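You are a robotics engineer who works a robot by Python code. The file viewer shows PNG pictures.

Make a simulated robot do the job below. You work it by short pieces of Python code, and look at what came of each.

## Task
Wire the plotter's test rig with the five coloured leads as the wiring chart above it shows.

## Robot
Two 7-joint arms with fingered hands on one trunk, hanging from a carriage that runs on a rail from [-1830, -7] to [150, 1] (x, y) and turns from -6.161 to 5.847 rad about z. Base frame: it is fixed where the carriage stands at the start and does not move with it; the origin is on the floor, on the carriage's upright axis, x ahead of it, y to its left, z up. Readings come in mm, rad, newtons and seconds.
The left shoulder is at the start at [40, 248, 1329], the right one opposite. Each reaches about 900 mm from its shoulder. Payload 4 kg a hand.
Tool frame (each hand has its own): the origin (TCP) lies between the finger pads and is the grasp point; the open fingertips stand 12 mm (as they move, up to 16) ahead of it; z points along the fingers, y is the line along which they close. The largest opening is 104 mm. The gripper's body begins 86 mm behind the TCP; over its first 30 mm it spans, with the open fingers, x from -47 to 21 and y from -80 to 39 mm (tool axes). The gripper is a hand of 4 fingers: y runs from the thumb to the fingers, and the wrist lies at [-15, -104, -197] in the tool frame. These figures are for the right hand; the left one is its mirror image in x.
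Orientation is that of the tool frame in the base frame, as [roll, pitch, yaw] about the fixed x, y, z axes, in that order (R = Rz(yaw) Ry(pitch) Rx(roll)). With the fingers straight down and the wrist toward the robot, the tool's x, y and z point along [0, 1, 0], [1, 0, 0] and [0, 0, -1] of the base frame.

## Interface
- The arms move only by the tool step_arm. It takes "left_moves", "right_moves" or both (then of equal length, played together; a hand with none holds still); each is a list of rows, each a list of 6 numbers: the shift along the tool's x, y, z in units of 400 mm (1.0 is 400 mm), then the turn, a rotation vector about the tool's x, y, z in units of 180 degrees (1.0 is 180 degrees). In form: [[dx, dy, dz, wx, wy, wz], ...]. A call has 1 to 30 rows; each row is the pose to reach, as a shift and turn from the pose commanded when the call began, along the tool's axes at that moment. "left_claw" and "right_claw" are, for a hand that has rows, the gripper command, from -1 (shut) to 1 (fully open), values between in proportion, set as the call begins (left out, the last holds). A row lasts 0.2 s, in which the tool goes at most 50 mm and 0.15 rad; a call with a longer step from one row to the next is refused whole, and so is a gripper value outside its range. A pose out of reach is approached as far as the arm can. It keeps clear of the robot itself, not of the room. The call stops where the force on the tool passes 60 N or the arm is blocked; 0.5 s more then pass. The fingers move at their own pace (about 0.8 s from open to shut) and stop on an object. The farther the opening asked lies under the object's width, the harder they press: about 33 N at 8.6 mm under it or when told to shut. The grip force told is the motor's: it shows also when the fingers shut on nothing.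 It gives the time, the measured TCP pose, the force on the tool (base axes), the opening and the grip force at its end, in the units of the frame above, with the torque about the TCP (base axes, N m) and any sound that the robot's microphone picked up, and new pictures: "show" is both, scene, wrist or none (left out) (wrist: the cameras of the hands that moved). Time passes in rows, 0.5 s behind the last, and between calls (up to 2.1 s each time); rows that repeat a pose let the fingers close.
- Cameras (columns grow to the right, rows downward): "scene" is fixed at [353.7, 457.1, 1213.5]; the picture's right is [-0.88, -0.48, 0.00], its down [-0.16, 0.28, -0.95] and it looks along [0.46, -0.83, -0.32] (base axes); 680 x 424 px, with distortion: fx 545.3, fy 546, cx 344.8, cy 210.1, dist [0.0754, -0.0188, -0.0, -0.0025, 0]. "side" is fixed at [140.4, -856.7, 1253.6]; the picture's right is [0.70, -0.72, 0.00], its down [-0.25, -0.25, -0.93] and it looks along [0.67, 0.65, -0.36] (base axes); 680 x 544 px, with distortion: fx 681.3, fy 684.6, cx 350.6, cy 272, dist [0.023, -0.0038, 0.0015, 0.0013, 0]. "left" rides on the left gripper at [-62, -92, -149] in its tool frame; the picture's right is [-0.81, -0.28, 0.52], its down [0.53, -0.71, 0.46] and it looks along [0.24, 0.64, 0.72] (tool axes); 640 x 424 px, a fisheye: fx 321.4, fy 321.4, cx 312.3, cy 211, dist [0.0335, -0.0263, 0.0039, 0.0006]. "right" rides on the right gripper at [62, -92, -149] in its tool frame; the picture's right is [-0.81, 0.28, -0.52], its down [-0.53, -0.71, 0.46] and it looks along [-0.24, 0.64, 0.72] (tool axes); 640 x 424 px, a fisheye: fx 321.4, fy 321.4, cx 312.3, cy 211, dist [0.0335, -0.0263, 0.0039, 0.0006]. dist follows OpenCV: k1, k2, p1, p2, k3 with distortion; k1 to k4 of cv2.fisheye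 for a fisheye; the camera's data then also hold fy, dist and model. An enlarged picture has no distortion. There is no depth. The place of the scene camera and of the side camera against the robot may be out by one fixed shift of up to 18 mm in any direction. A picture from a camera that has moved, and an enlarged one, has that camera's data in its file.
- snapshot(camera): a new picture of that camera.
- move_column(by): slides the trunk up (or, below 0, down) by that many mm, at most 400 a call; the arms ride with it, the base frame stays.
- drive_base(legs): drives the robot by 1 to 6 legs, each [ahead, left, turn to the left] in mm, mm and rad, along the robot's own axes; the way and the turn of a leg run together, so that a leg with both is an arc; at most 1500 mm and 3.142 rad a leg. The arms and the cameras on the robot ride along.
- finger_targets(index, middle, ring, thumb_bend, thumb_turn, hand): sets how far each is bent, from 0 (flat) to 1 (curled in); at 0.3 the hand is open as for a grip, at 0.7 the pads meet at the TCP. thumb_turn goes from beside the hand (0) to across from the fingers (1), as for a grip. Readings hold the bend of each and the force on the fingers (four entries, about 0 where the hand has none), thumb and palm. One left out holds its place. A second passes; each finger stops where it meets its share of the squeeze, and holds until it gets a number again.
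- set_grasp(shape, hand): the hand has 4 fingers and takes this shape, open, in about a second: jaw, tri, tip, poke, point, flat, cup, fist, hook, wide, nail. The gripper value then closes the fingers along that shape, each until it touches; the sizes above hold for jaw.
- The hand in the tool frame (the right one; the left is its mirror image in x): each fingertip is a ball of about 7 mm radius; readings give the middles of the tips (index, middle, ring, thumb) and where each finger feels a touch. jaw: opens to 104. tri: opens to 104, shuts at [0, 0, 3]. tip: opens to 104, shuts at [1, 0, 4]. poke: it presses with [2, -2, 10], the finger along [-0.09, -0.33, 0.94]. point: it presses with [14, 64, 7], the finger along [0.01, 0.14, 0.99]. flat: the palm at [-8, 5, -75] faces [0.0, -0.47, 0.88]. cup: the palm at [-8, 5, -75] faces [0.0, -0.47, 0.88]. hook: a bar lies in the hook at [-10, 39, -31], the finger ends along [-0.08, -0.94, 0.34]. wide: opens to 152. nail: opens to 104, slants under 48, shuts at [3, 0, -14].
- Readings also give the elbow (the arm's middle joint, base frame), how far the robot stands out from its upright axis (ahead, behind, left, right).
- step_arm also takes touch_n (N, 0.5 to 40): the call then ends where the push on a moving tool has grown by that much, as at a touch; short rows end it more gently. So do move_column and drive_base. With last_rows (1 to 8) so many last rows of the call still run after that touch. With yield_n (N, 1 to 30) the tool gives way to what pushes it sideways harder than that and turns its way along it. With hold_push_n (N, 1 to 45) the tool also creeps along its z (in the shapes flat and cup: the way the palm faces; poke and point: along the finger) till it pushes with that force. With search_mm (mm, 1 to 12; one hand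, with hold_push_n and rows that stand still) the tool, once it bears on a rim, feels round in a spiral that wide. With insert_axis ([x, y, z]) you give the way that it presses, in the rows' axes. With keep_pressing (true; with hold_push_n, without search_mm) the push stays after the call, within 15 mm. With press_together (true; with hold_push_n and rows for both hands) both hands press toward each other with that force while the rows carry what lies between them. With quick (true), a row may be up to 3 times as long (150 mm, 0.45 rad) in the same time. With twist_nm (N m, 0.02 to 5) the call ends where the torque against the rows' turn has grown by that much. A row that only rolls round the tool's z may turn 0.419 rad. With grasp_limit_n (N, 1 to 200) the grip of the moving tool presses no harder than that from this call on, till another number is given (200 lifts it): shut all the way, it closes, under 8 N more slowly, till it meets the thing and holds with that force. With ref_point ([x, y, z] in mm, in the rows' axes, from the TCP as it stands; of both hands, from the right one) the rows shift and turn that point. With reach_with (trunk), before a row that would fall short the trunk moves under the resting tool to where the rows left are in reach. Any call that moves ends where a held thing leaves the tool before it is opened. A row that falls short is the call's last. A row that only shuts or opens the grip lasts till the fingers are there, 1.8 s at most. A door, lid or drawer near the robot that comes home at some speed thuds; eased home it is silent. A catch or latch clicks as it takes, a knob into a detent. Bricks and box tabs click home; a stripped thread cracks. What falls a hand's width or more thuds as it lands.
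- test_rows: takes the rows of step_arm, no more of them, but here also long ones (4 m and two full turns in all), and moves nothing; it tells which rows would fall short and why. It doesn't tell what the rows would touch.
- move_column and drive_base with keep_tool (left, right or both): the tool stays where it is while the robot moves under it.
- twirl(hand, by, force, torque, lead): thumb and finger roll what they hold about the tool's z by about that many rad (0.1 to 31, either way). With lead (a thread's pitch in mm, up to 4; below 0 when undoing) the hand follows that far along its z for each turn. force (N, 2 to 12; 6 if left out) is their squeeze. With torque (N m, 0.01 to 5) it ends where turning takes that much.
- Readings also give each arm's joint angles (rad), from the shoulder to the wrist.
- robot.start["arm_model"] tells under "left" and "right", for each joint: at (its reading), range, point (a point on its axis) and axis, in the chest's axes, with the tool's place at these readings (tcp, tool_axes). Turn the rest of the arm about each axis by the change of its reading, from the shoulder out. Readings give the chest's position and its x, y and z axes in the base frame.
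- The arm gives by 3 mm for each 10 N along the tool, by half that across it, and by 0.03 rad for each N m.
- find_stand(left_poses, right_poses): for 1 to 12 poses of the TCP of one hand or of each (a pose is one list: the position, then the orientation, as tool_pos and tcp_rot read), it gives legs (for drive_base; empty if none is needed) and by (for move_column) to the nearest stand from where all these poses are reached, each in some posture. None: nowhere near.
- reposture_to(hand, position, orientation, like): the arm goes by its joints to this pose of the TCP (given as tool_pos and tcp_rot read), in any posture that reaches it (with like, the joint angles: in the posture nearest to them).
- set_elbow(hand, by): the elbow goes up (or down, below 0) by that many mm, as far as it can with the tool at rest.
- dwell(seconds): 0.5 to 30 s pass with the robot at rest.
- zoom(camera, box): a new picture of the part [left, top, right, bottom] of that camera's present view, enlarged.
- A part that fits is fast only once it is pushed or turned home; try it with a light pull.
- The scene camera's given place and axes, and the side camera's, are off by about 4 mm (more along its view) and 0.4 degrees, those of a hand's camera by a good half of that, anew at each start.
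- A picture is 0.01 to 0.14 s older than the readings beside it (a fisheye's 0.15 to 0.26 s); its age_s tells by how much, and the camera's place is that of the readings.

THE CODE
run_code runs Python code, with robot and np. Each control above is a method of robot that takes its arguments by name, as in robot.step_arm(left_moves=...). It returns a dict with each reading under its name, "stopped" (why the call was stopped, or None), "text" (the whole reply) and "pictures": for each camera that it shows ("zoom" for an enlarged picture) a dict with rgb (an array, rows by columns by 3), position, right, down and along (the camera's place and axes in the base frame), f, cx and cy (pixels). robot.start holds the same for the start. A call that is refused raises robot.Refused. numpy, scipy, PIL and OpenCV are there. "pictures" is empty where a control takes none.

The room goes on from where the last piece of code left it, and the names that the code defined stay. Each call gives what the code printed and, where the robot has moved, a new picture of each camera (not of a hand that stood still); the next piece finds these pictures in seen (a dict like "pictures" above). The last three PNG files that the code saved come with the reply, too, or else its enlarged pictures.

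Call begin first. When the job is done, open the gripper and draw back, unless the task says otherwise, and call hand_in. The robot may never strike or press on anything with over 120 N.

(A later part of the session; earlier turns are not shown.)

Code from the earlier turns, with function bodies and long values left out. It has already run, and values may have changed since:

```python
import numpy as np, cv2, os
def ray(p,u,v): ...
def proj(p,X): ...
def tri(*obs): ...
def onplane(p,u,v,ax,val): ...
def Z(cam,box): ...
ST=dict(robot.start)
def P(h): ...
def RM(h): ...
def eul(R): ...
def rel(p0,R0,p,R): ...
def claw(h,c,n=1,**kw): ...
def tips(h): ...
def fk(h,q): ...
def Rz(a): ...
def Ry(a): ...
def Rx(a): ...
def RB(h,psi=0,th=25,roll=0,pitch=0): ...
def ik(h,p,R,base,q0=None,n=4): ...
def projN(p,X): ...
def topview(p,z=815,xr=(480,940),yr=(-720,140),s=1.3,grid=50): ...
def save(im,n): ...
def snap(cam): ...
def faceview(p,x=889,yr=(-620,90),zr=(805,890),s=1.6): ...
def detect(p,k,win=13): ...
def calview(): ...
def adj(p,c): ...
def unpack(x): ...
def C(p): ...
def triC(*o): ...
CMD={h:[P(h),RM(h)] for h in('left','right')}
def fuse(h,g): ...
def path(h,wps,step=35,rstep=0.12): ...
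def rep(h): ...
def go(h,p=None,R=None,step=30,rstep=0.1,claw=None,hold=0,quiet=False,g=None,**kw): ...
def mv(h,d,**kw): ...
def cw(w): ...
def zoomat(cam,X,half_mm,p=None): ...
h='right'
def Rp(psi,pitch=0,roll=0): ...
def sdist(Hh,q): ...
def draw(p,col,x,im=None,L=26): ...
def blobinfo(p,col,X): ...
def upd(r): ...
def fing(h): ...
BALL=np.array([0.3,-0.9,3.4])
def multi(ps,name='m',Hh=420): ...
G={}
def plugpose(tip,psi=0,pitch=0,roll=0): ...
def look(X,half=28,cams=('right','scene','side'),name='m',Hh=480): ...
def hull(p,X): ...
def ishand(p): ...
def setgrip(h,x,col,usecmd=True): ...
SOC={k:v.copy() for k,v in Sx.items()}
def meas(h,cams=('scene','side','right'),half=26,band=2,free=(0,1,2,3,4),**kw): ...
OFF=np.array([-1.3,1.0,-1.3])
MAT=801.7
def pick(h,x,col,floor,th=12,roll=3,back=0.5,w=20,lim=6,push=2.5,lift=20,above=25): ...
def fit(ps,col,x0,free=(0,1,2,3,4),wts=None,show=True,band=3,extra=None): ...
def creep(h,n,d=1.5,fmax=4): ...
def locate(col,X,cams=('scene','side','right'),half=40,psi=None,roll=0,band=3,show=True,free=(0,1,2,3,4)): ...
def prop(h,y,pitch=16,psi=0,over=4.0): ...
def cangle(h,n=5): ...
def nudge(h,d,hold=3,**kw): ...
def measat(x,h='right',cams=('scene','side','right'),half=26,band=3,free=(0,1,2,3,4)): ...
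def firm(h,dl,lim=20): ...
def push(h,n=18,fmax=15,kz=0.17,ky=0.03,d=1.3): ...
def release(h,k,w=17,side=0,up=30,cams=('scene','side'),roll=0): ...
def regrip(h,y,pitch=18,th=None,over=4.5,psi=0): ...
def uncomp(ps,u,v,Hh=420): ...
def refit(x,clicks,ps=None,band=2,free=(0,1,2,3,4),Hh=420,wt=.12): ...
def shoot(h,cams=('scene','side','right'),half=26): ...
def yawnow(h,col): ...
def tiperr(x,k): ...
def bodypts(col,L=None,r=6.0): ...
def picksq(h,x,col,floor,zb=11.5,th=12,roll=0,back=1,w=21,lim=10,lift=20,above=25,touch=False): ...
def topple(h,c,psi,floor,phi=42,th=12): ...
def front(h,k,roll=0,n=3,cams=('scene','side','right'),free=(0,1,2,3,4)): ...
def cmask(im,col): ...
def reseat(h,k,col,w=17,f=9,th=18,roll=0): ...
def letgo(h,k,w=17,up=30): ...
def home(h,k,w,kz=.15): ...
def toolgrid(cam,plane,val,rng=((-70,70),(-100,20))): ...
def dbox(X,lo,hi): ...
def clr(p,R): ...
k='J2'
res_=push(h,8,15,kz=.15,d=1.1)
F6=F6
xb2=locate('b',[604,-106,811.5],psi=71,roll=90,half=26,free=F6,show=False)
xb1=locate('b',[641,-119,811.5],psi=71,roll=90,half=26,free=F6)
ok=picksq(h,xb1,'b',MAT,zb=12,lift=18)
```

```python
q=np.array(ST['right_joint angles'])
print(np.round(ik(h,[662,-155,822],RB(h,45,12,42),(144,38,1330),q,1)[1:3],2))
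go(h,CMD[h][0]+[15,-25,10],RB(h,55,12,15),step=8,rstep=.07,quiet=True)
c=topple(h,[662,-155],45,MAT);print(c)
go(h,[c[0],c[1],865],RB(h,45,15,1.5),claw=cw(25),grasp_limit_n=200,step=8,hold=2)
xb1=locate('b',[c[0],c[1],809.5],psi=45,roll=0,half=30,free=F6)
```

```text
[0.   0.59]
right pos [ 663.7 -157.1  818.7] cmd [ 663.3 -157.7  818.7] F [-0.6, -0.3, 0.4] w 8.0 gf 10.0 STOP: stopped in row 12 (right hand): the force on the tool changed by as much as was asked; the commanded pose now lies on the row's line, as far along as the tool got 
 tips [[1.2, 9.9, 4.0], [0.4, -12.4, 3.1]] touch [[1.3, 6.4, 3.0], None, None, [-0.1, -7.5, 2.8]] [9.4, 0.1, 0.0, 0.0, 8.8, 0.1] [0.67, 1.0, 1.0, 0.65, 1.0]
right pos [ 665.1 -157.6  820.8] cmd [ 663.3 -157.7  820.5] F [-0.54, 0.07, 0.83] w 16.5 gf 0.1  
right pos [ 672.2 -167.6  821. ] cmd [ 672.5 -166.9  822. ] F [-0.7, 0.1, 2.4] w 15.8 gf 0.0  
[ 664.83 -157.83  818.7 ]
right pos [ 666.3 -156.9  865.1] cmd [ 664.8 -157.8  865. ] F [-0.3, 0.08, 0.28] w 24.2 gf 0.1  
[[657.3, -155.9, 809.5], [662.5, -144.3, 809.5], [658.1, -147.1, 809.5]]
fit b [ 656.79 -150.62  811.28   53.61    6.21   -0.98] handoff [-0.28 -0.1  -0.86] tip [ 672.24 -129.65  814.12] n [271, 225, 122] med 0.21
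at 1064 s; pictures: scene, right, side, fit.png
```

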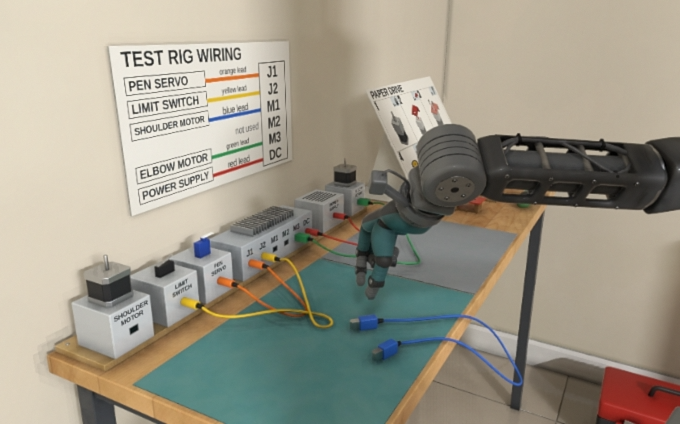

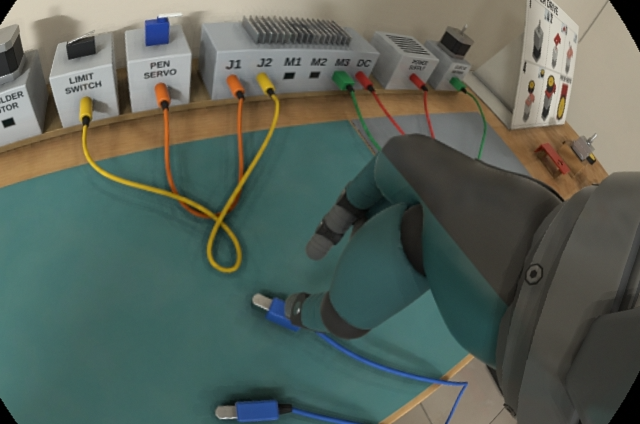

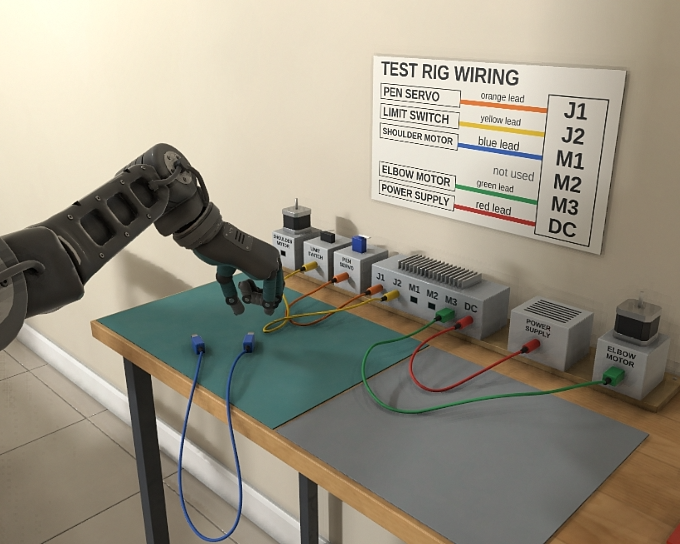

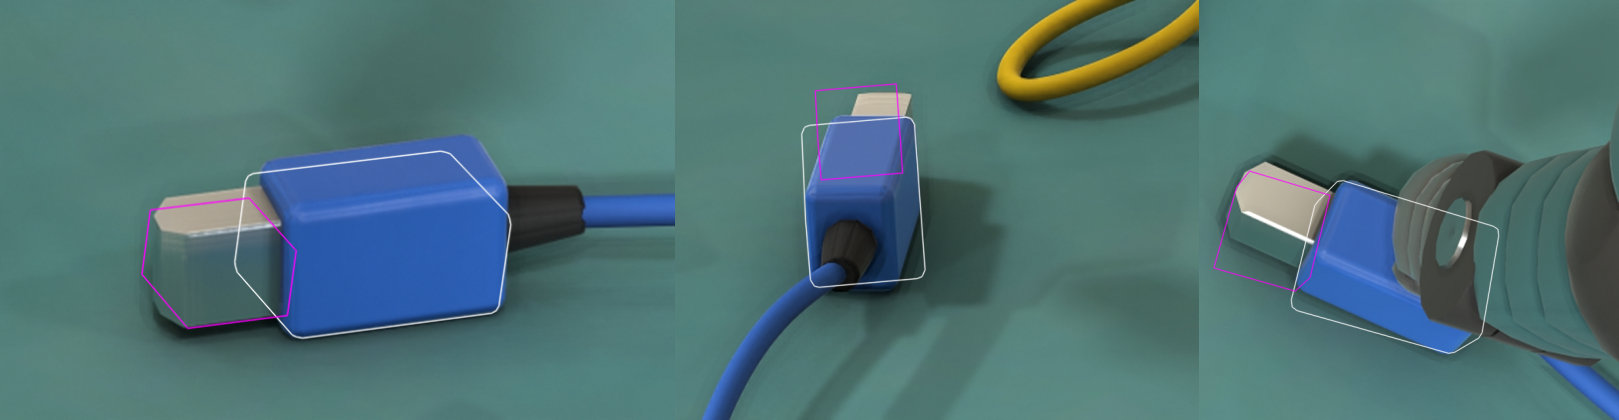

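```python
go(h,[606,-108,865],RB(h,71,12,0),claw=cw(21),step=15,hold=2);print(ST['right_joint angles'])
xb2=locate('b',xb2[:3],psi=71,roll=90,half=26,free=F6)
```

```text
right pos [ 605.4 -109.   864.3] cmd [ 605.8 -108.2  864.8] F [-0.15, -0.04, 0.01] w 21.1 gf 0.0  
[-0.787, 0.332, 0.112, 2.339, -0.243, -1.141, 1.346]
[[602.9, -107.5, 811.9], [604.8, -100.9, 811.9], [603.3, -101.4, 811.9]]
fit b [ 603.71 -105.12  812.     70.22    0.15   90.45] handoff [-1.56  0.18  1.96] tip [612.58 -80.46 812.06] n [319, 315, 270] med 0.06
at 1066 s; pictures: scene, right, side, fit.png
```

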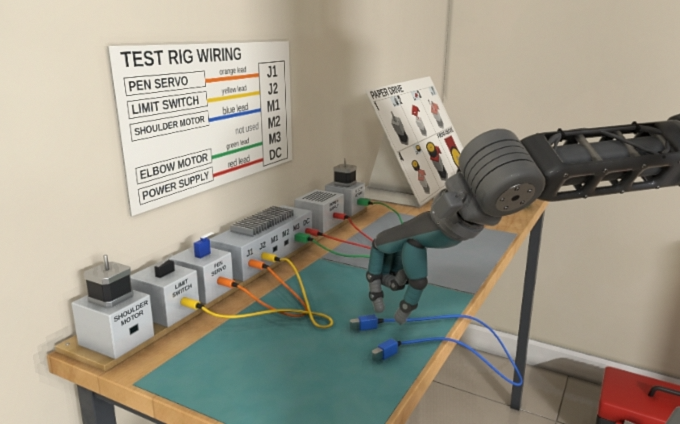

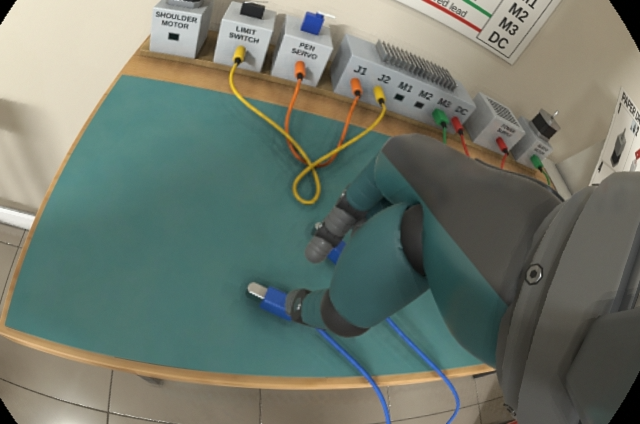

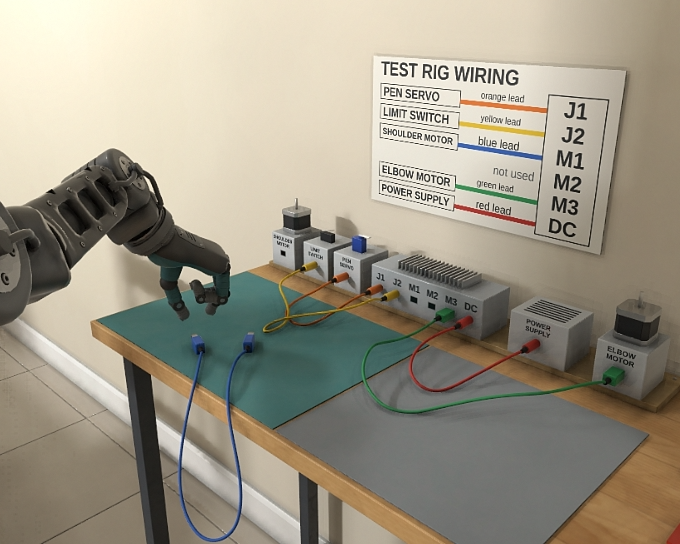

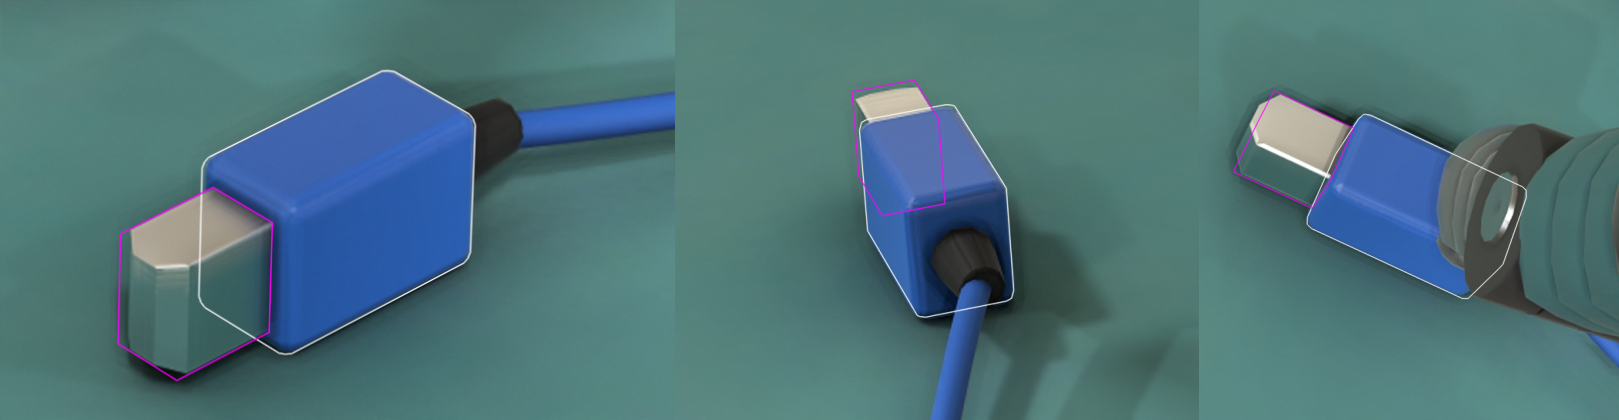

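```python
ok=picksq(h,xb2,'b',MAT,zb=12,lift=22);print(ok)
go(h,[650,0,845],RB(h,50,12,0),step=10,rstep=.06,quiet=True)
go(h,[775,58,845],RB(h,15,12,0),step=10,rstep=.06,hold=2);cangle(h,1)
```

```text
right pos [ 602.9 -105.8  816.2] cmd [ 603.2 -106.8  817. ] F [0.1, 0.2, -0.5] w 21.1 gf 0.1  
 touch [[2.4, 6.0, 4.4], [1.1, -6.8, 3.0]] tips [[3.9, 9.8, 3.9], [0.8, -13.0, 3.5]] ang [ 7. -4.] w 7.1 N 9.3
right pos [ 604.7 -106.   839.1] cmd [ 603.2 -106.8  839. ] F [-0.4, 1.2, 0.3] w 7.5 gf 10.8  
 tips [[2.3, 10.3, 4.2], [3.2, -12.1, 3.2]] touch [[2.9, 5.9, 3.3], None, None, [1.7, -7.2, 3.2]] [9.8, 0.0, 0.0, 0.1, 9.8, 0.1] [0.66, 1.0, 1.0, 0.66, 1.0]
True
right pos [776.1  58.7 845.3] cmd [775.3  58.2 845.1] F [0.4, 0.32, 0.07] w 6.6 gf 10.6  
 touch [[1.3, 5.9, 4.2], [-0.5, -6.3, 3.9]] tips [[0.5, 9.5, 3.6], [-0.1, -13.2, 3.7]] ang [9. 2.] w 6.6 N 9.1
at 1082 s; pictures: scene, right, side
```

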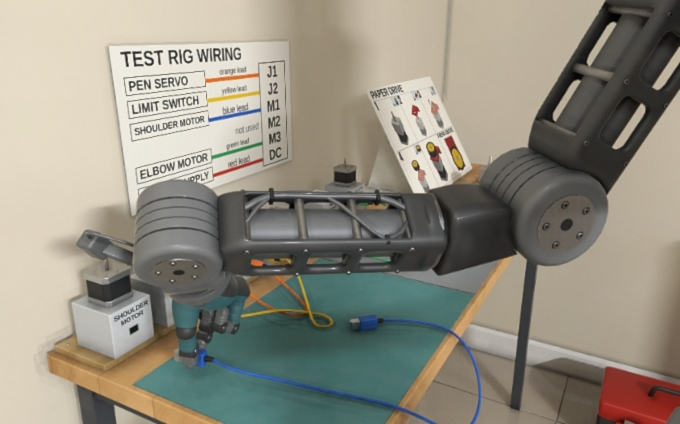

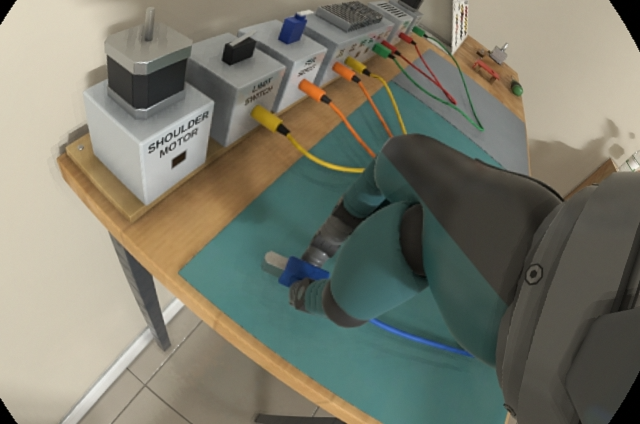

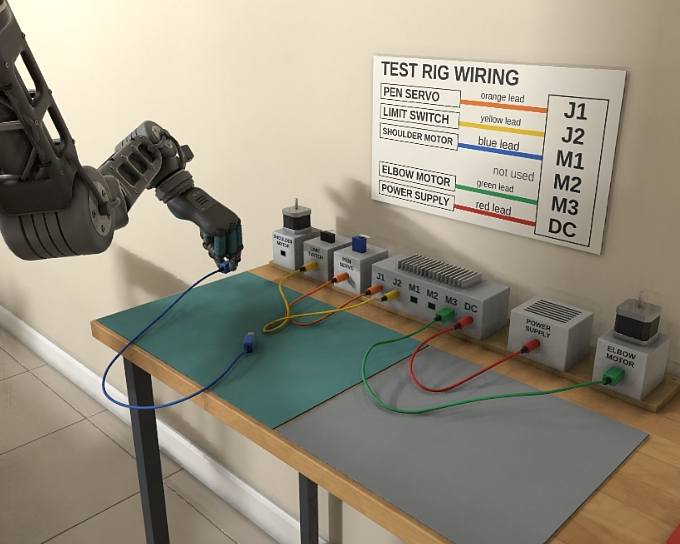

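```python
def topple1(h,c,psi,floor,phi=44,th=9):
    R=RB(h,psi,th,phi);c=np.array([c[0],c[1],floor+11.5*np.sin(np.radians(abs(phi)))+9.3]);rt=-Rp(psi)[:,1]*np.sign(phi)
    go(h,c-R@BALL+[0,0,16],R,step=8,rstep=.07,quiet=True)
    r=go(h,c-R@BALL+[0,0,5],R,step=3,touch_n=2,quiet=True)
    if not r['stopped']: r=mv(h,[0,0,-9],step=.7,touch_n=1.5,quiet=True)
    rep(h);fing(h);a=zoomat('scene',c,32),zoomat('side',c,32)
    mv(h,[0,0,1.8],quiet=True)
    claw(h,cw(16.5),5);rep(h);b=zoomat('scene',c,32),zoomat('side',c,32)
    multi(list(a+b),'m',330)
    return c,rt
q=np.array(ST['right_joint angles'])
print(np.round(ik(h,[780,55,822],RB(h,12,9,44),(144,38,1330),q,1)[1:3],2))
c,rt=topple1(h,[780,55],12,MAT)
```

```text
[0.  0.5]
right pos [780.7  51.2 818.2] cmd [779.8  51.9 818.2] F [-0.4, -0.2, -0.9] w 7.1 gf 10.2 STOP: stopped in row 13 (right hand): the force on the tool changed by as much as was asked; the commanded pose now lies on the row's line, as far along as the tool got 
 tips [[0.5, 9.5, 3.6], [1.1, -13.2, 2.9]] touch [[1.4, 5.8, 4.3], None, None, [-0.2, -7.8, 2.7]] [10.0, 0.0, 0.1, 0.0, 9.6, 0.0] [0.67, 1.0, 1.0, 0.66, 1.0]
right pos [780.4  51.4 820.7] cmd [779.8  51.9 820. ] F [0.06, 0.33, 0.6] w 15.9 gf 0.0
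at 1091 s; pictures: scene, right, side, m.png
```

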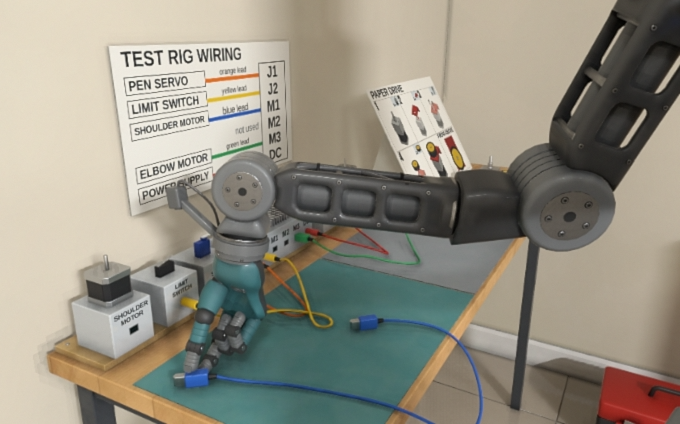

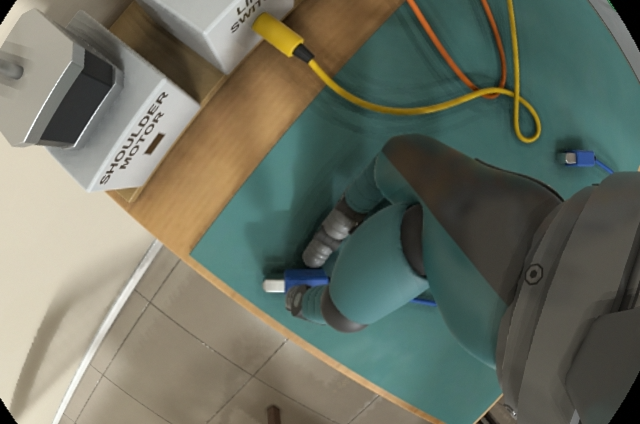

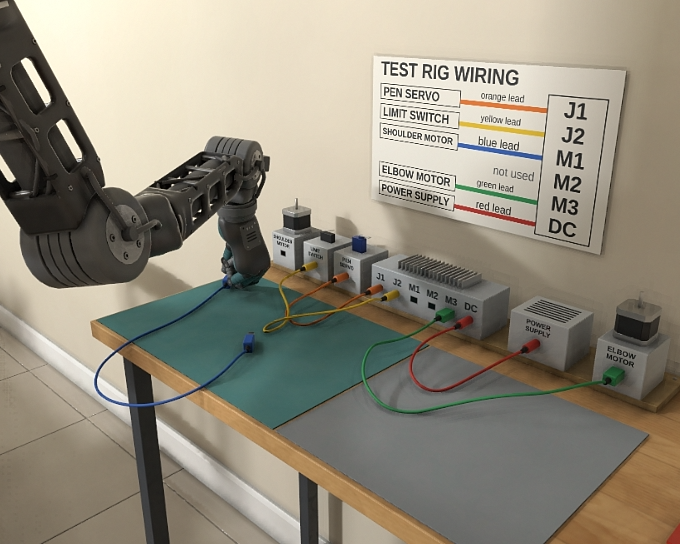

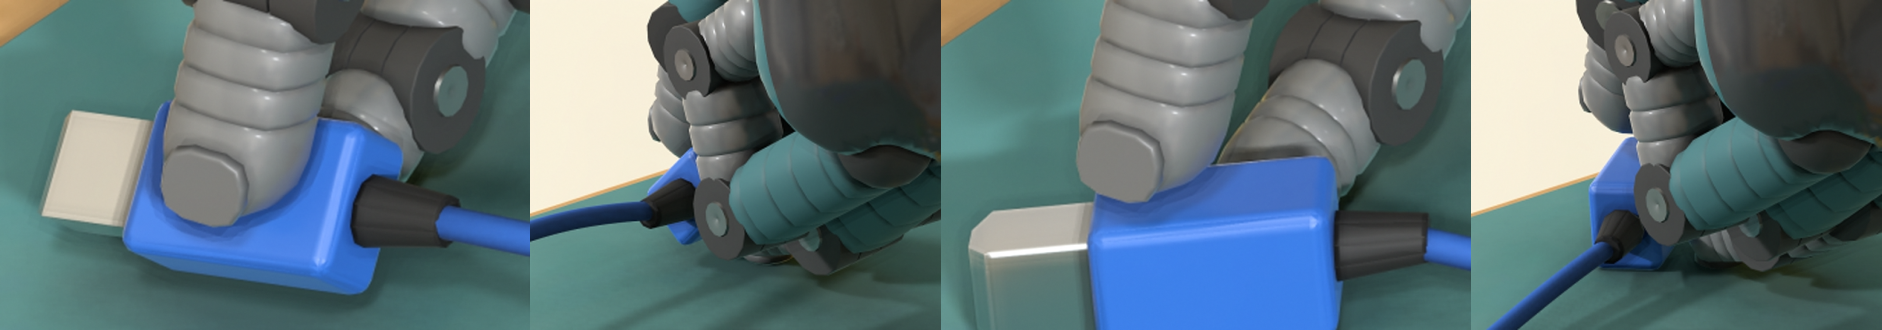

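```python
mv(h,rt*4+[0,0,6],step=2,quiet=True);mv(h,[0,0,25],step=5,quiet=True)
go(h,[778,45,860],RB(h,20,12,0),claw=cw(55),grasp_limit_n=200,step=8,rstep=.08,hold=3)
xb2=locate('b',[780,60,812],psi=25,roll=90,half=30,free=F6);print(tips(h))
```

```text
right pos [778.2  44.9 860.4] cmd [778.  45. 860.] F [-0.14, 0.1, 0.33] w 54.4 gf 0.0  
[[774.4, 60.2, 812.0], [778.0, 61.9, 812.0], [777.4, 62.5, 812.0]]
fit b [774.83  59.51 811.53  38.67  -0.08  91.13] handoff [-0.17  1.98 -0.72] tip [795.29  75.89 811.5 ] n [397, 283, 234] med 0.09
[[  0.   34.4   3.9]
 [ -9.1  -3.4 -47.4]
 [-24.7  -7.3 -54.3]
 [  0.7 -35.6   3.1]]
at 1096 s; pictures: scene, right, side, fit.png
```

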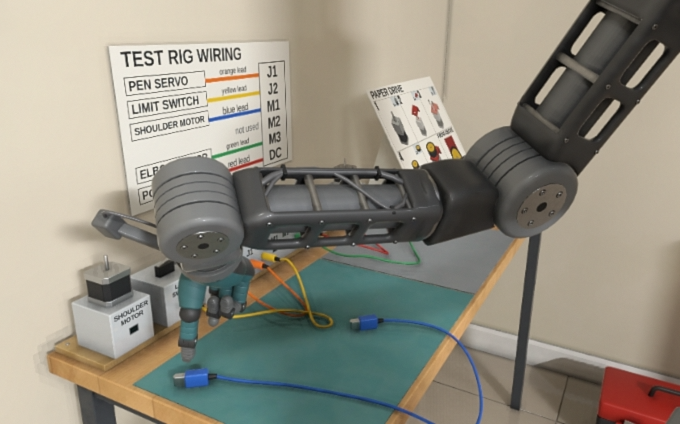

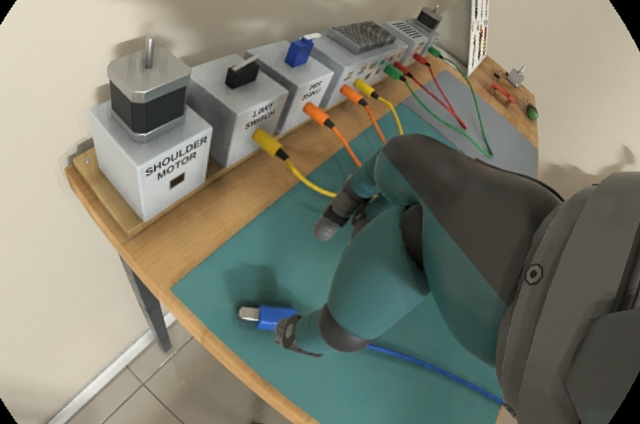

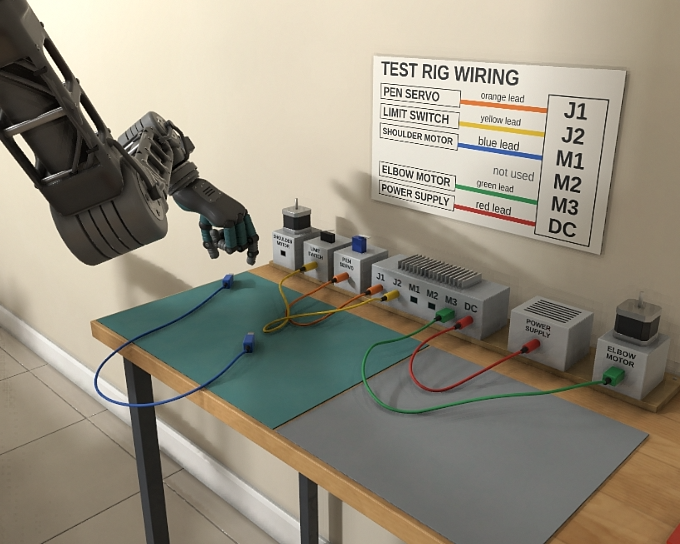

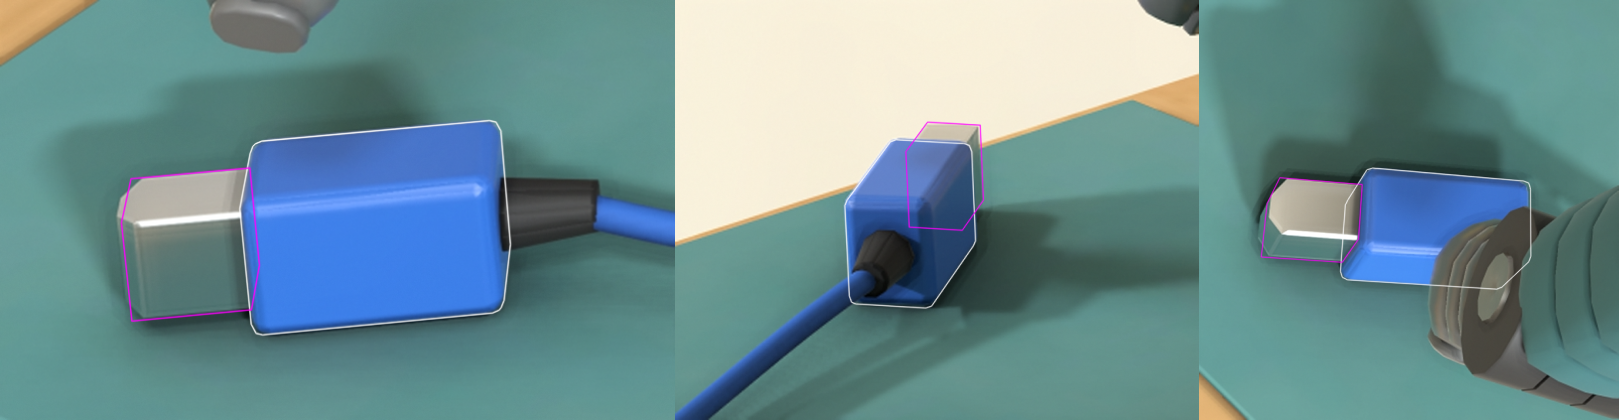

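```python
def thumbroll(h,x,floor,side=1,end=0):
    psi=x[3];rt=-Rp(psi)[:,1]*side;R=RB(h,psi,12,-3*side);T=tips(h)[3 if side>0 else 0]
    piv=np.array([x[0]+OFF[0]*.5,x[1]+OFF[1]*.7,floor])+rt*6.25
    W=lambda a,b:piv+rt*a+[0,0,b]-R@T
    go(h,W(-25,35),R,step=10,rstep=.07,quiet=True)
    r=go(h,W(-24,13.3),R,step=3,touch_n=2.5,hold=1,quiet=True)
    if r['stopped']:rep(h);return
    for a,b in [(-19.5,13.5),(-15.5,16.4),(-11,18.5),(-7,19.4),(end,19.9)]:
        r=go(h,W(a,b),R,step=.9,touch_n=3,quiet=True);rep(h)
        if r['stopped']:break
    c=piv+rt*8.25+[0,0,7.5];upd(robot.dwell(seconds=1))
    look(c,30)
    return c
c=thumbroll(h,xb2,MAT)
```

```text
right pos [786.8  41.6 820.9] cmd [787.   42.1 819.9] F [0.2, -0.1, 0.7] w 54.4 gf 0.0  
right pos [791.1  39.8 823.7] cmd [789.5  39.  822.8] F [0.4, 0.1, -0.4] w 54.4 gf 0.0  
right pos [793.5  34.2 824.3] cmd [792.3  35.5 824.9] F [-0.8, 0.4, 0.2] w 54.7 gf 0.1  
right pos [795.   33.6 826. ] cmd [794.8  32.3 825.8] F [-0.5, 0.5, -0.1] w 54.7 gf 0.1  
right pos [799.4  26.4 827.6] cmd [799.2  26.9 826.3] F [-0.2, -0.2, -0.3] w 56.4 gf 0.1
at 1108 s; pictures: scene, right, side, m.png
```

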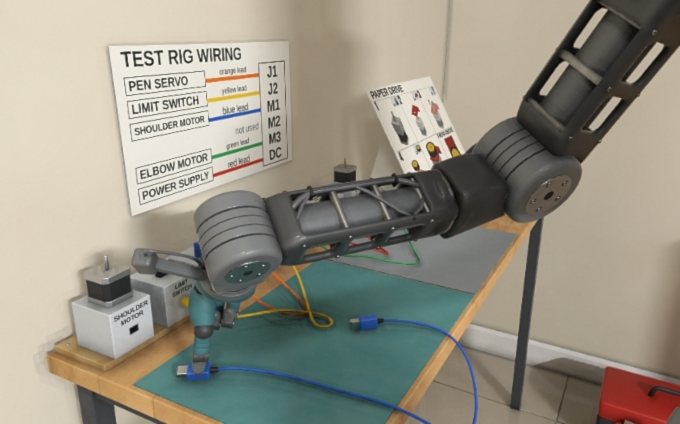

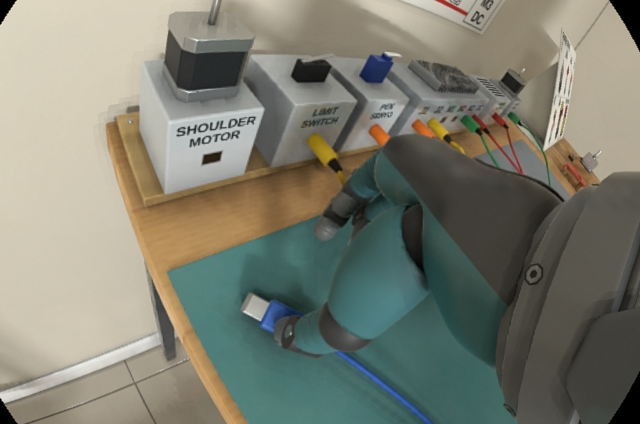

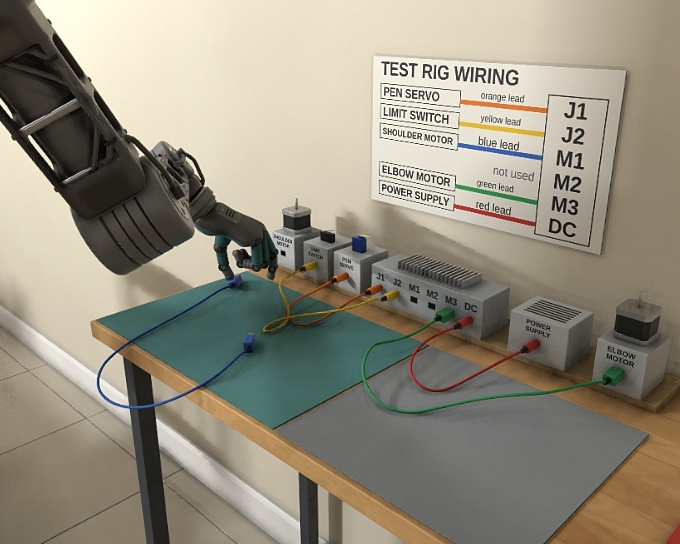

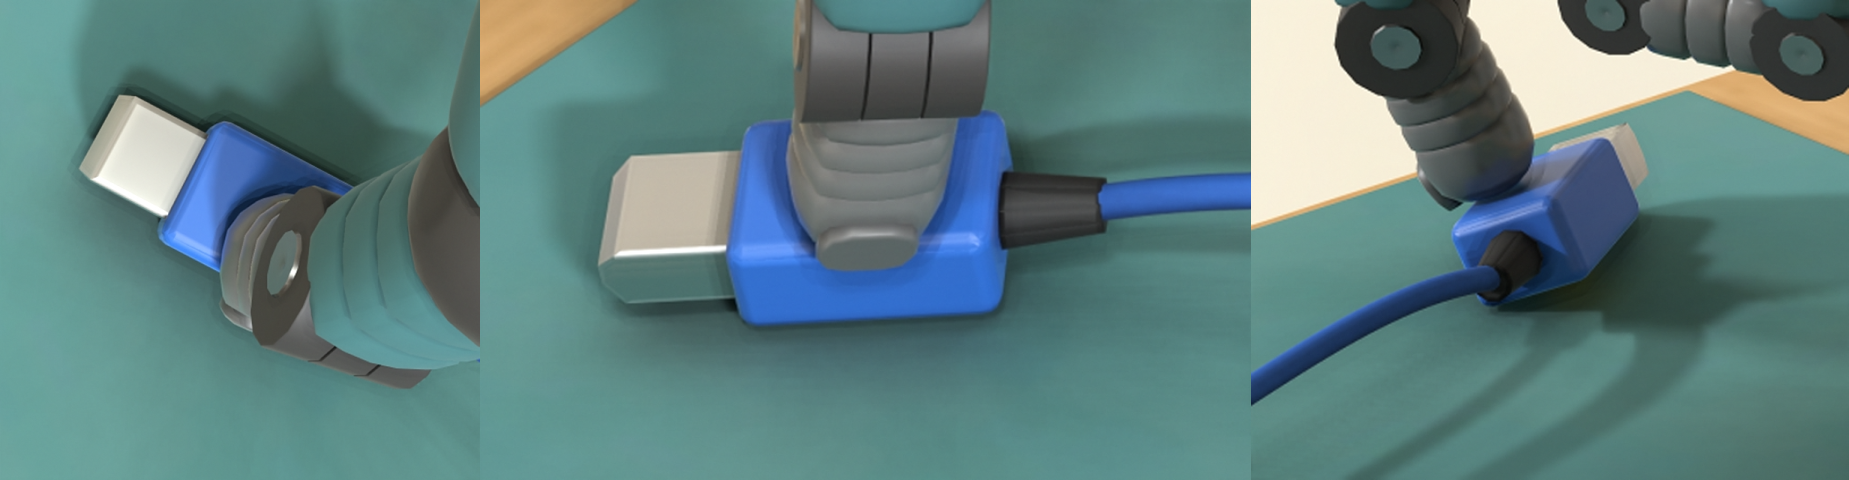

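```python
rt=-Rp(xb2[3])[:,1]
mv(h,rt*4.5+[0,0,.3],step=.8,touch_n=2.5);r=mv(h,[0,0,-3],step=.5,touch_n=1.5,hold=2);fing(h)
upd(robot.dwell(seconds=2));a=zoomat('side',c,32),zoomat('side',xb1[:3],32)
mv(h,[0,0,12],step=1,hold=3,quiet=True);mv(h,[0,0,25],step=5,hold=2)
b=zoomat('side',c,32),zoomat('side',xb1[:3],32),zoomat('scene',c,32);multi(list(a+b),'m',300)
```

```text
right pos [802.3  22.4 828.7] cmd [802.   23.4 826.6] F [0.5, 0.0, 0.9] w 56.2 gf 0.0  
right pos [802.1  22.2 828.2] cmd [802.   23.4 826.6] F [0.4, -0.5, 0.3] w 56.4 gf 0.1 STOP: stopped in row 5 (right hand): the force on the tool changed by as much as was asked; the commanded pose now lies on the row's line, as far along as the tool got 
 tips [[0.0, 34.4, 3.9], [0.7, -35.6, 3.1]] touch [None, None, None, [-1.5, -36.9, 9.2]] [0.0, 0.0, 0.0, 0.0, 0.9, 0.0] [0.48, 0.93, 0.95, 0.48, 1.0]
right pos [802.   22.9 865.2] cmd [802.   23.4 863.6] F [-0.24, 0.27, 0.25] w 56.4 gf 0.1
at 1118 s; pictures: scene, right, side, m.png
```

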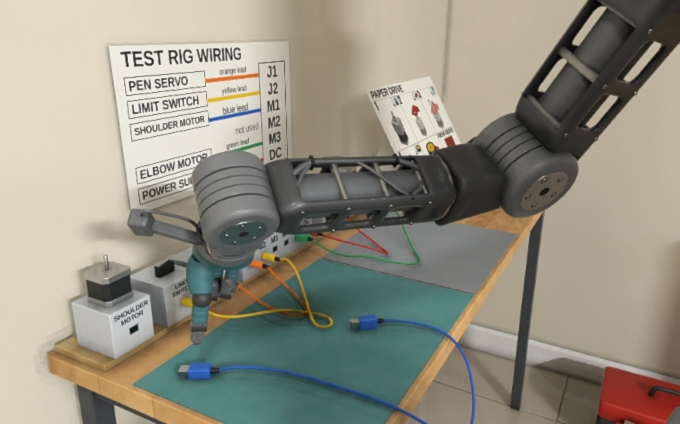

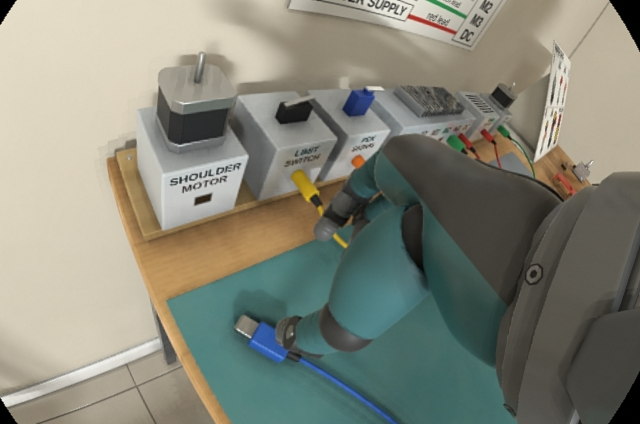

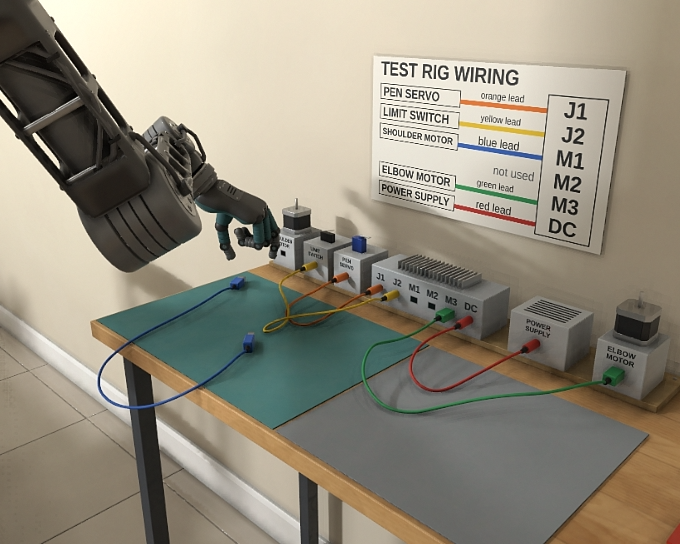

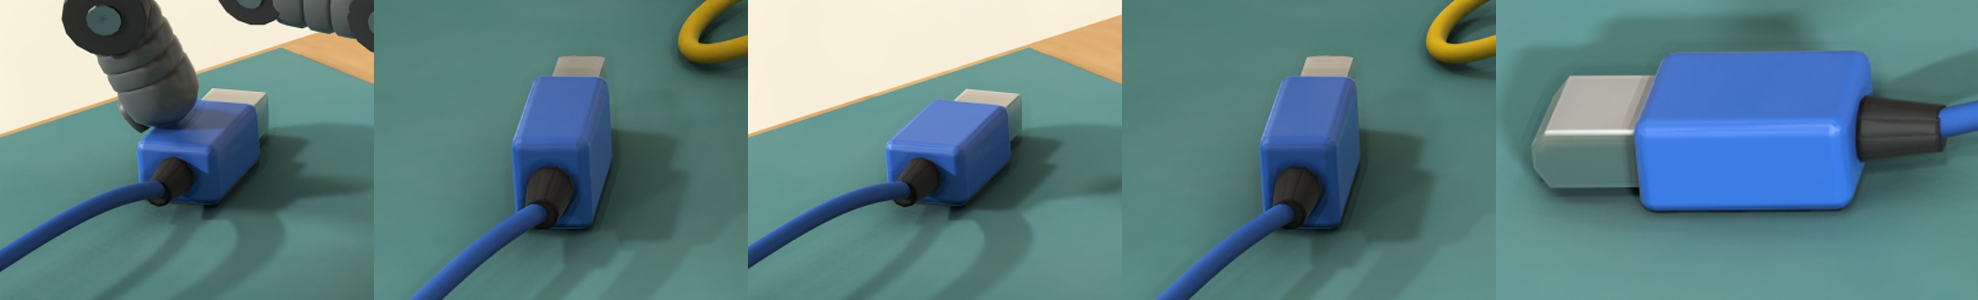

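```python
go(h,[c[0],c[1],860],RB(h,39,15,1.5),claw=cw(25),step=8,hold=3)
xb2=locate('b',c,psi=39,roll=0,half=28,free=F6)
if abs(xb2[5])<6:
    ok=picksq(h,xb2,'b',MAT,zb=9,th=15,roll=1.5,back=1.5,w=25,lim=11,touch=True);print(ok)
    x=meas(h,band=4,free=F6);setgrip(h,x,'b')
```

```text
right pos [783.4  49.4 861.3] cmd [783.3  49.  860.3] F [0.09, 0.4, -0.19] w 25.9 gf 0.0  
[[784.2, 45.1, 809.2], [787.7, 48.4, 809.2], [790.6, 47.8, 809.2]]
fit b [783.6   45.13 809.62  30.76   0.06  -0.42] handoff [-0.22  1.16  2.53] tip [806.11  58.53 809.65] n [398, 271, 252] med 0.07
right pos [781.3  44.6 814.5] cmd [781.2  43.4 814.5] F [-0.3, -0.1, 0.1] w 26.6 gf 0.0 STOP: stopped in row 6 (right hand): the force on the tool changed by as much as was asked; the commanded pose now lies on the row's line, as far along as the tool got 
 tips [[0.1, 19.9, 4.6], [0.0, -21.3, 3.1]] touch [[-5.6, 20.6, 12.0], None, None, None] [0.5, 0.0, 0.0, 0.0, 0.0, 0.0] [0.6, 0.93, 0.95, 0.6, 1.0]
 touch [[1.9, 7.7, 4.2], [0.8, -8.7, 3.6]] tips [[1.5, 13.6, 4.3], [0.5, -14.2, 3.5]] ang [-1.  2.] w 11.7 N 10.0
right pos [782.5  41.5 835.3] cmd [781.2  43.4 834.9] F [-0.3, 0.3, -0.2] w 10.9 gf 10.6  
 tips [[-0.3, 13.1, 4.4], [1.8, -12.7, 3.2]] touch [[0.7, 8.9, 4.3], None, None, [1.0, -7.7, 2.7]] [9.7, 0.1, 0.0, 0.0, 9.8, 0.1] [0.64, 1.0, 1.0, 0.66, 1.0]
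True
fit b [784.88  44.34 830.28  26.4    0.12   2.89] handoff [ 1.05 -0.01  0.05] tip [808.35  55.99 830.33] n [226, 160, 326] med 0.09
in hand: centre [2.35 1.23 5.39] tip [27.61  3.22 12.04] axis [0.96 0.08 0.25]
at 1129 s; pictures: scene, right, side, fit.png
```

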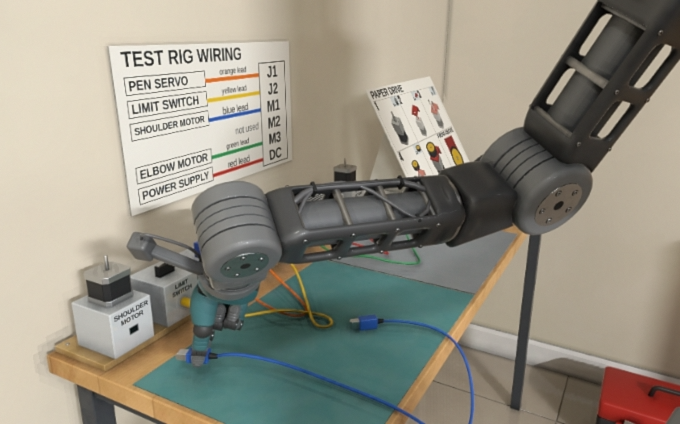

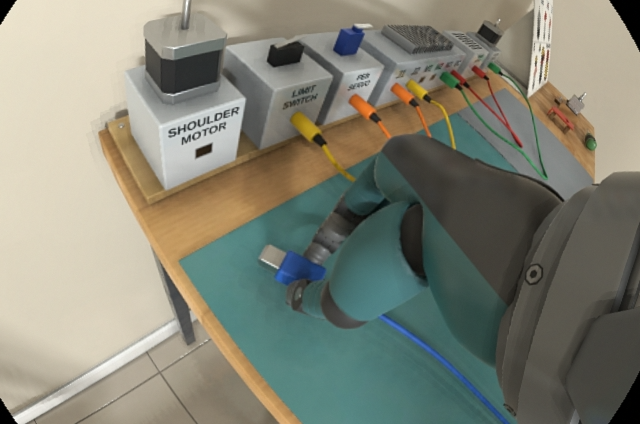

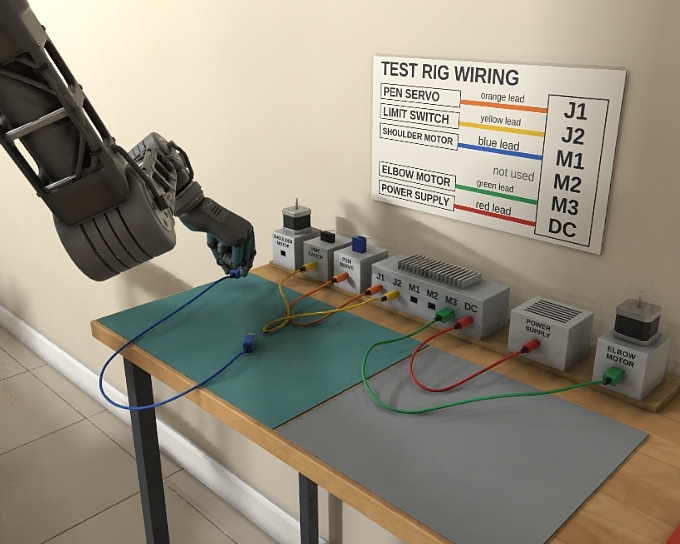

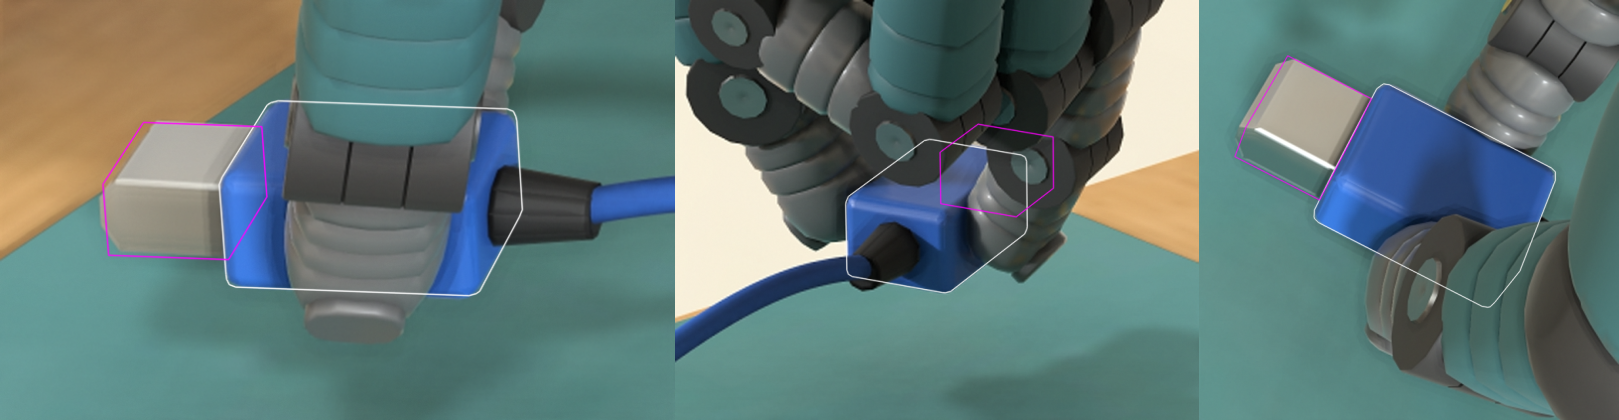

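```python
k='SH'
go(h,*plugpose(SOC[k]+[-35,0,3],3,0,0),step=8,rstep=.06,quiet=True)
x=meas(h,band=4,free=F6,show=False);setgrip(h,x,'b')
x=front(h,k,free=F6);print(ST['right_joint angles'])
```

```text
fit b [829.41  46.55 839.94   5.22  -0.5    0.41] handoff [-0.02  0.21 -0.43] tip [855.5   48.93 839.71] n [164, 134, 335] med 0.07
in hand: centre [2.46 0.78 5.57] tip [27.72  1.76 12.44] axis [0.96 0.04 0.26]
right pos [855.5  47.2 841.2] cmd [856.   48.1 841.7] F [0.04, 0.09, 0.07] w 12.0 gf 11.4  
fit b [858.88  47.11 836.86   0.29  -0.07  -0.46] handoff [-0.13 -0.05 -0.93] tip [885.08  47.24 836.82] n [204, 142, 336] med 0.07
in hand: centre [1.43 0.96 5.44] tip [26.69  1.8  12.35] axis [0.96 0.03 0.26]
right pos [858.   48.6 842.9] cmd [859.   48.3 841.9] F [-0.06, 0.15, -0.35] w 12.0 gf 11.2  
fit b [861.82  47.05 837.25  -0.2    0.43  -0.35] handoff [-0.62 -0.14 -1.36] tip [888.02  46.96 837.45] n [207, 138, 336] med 0.07
in hand: centre [1.41 1.21 5.19] tip [26.72  2.18 11.9 ] axis [0.97 0.04 0.26]
err [-2.08 -0.37  0.45]
[0.637, 0.168, -0.248, 0.867, -0.382, -1.742, 2.344]
at 1135 s; pictures: scene, right, side, fit.png
```

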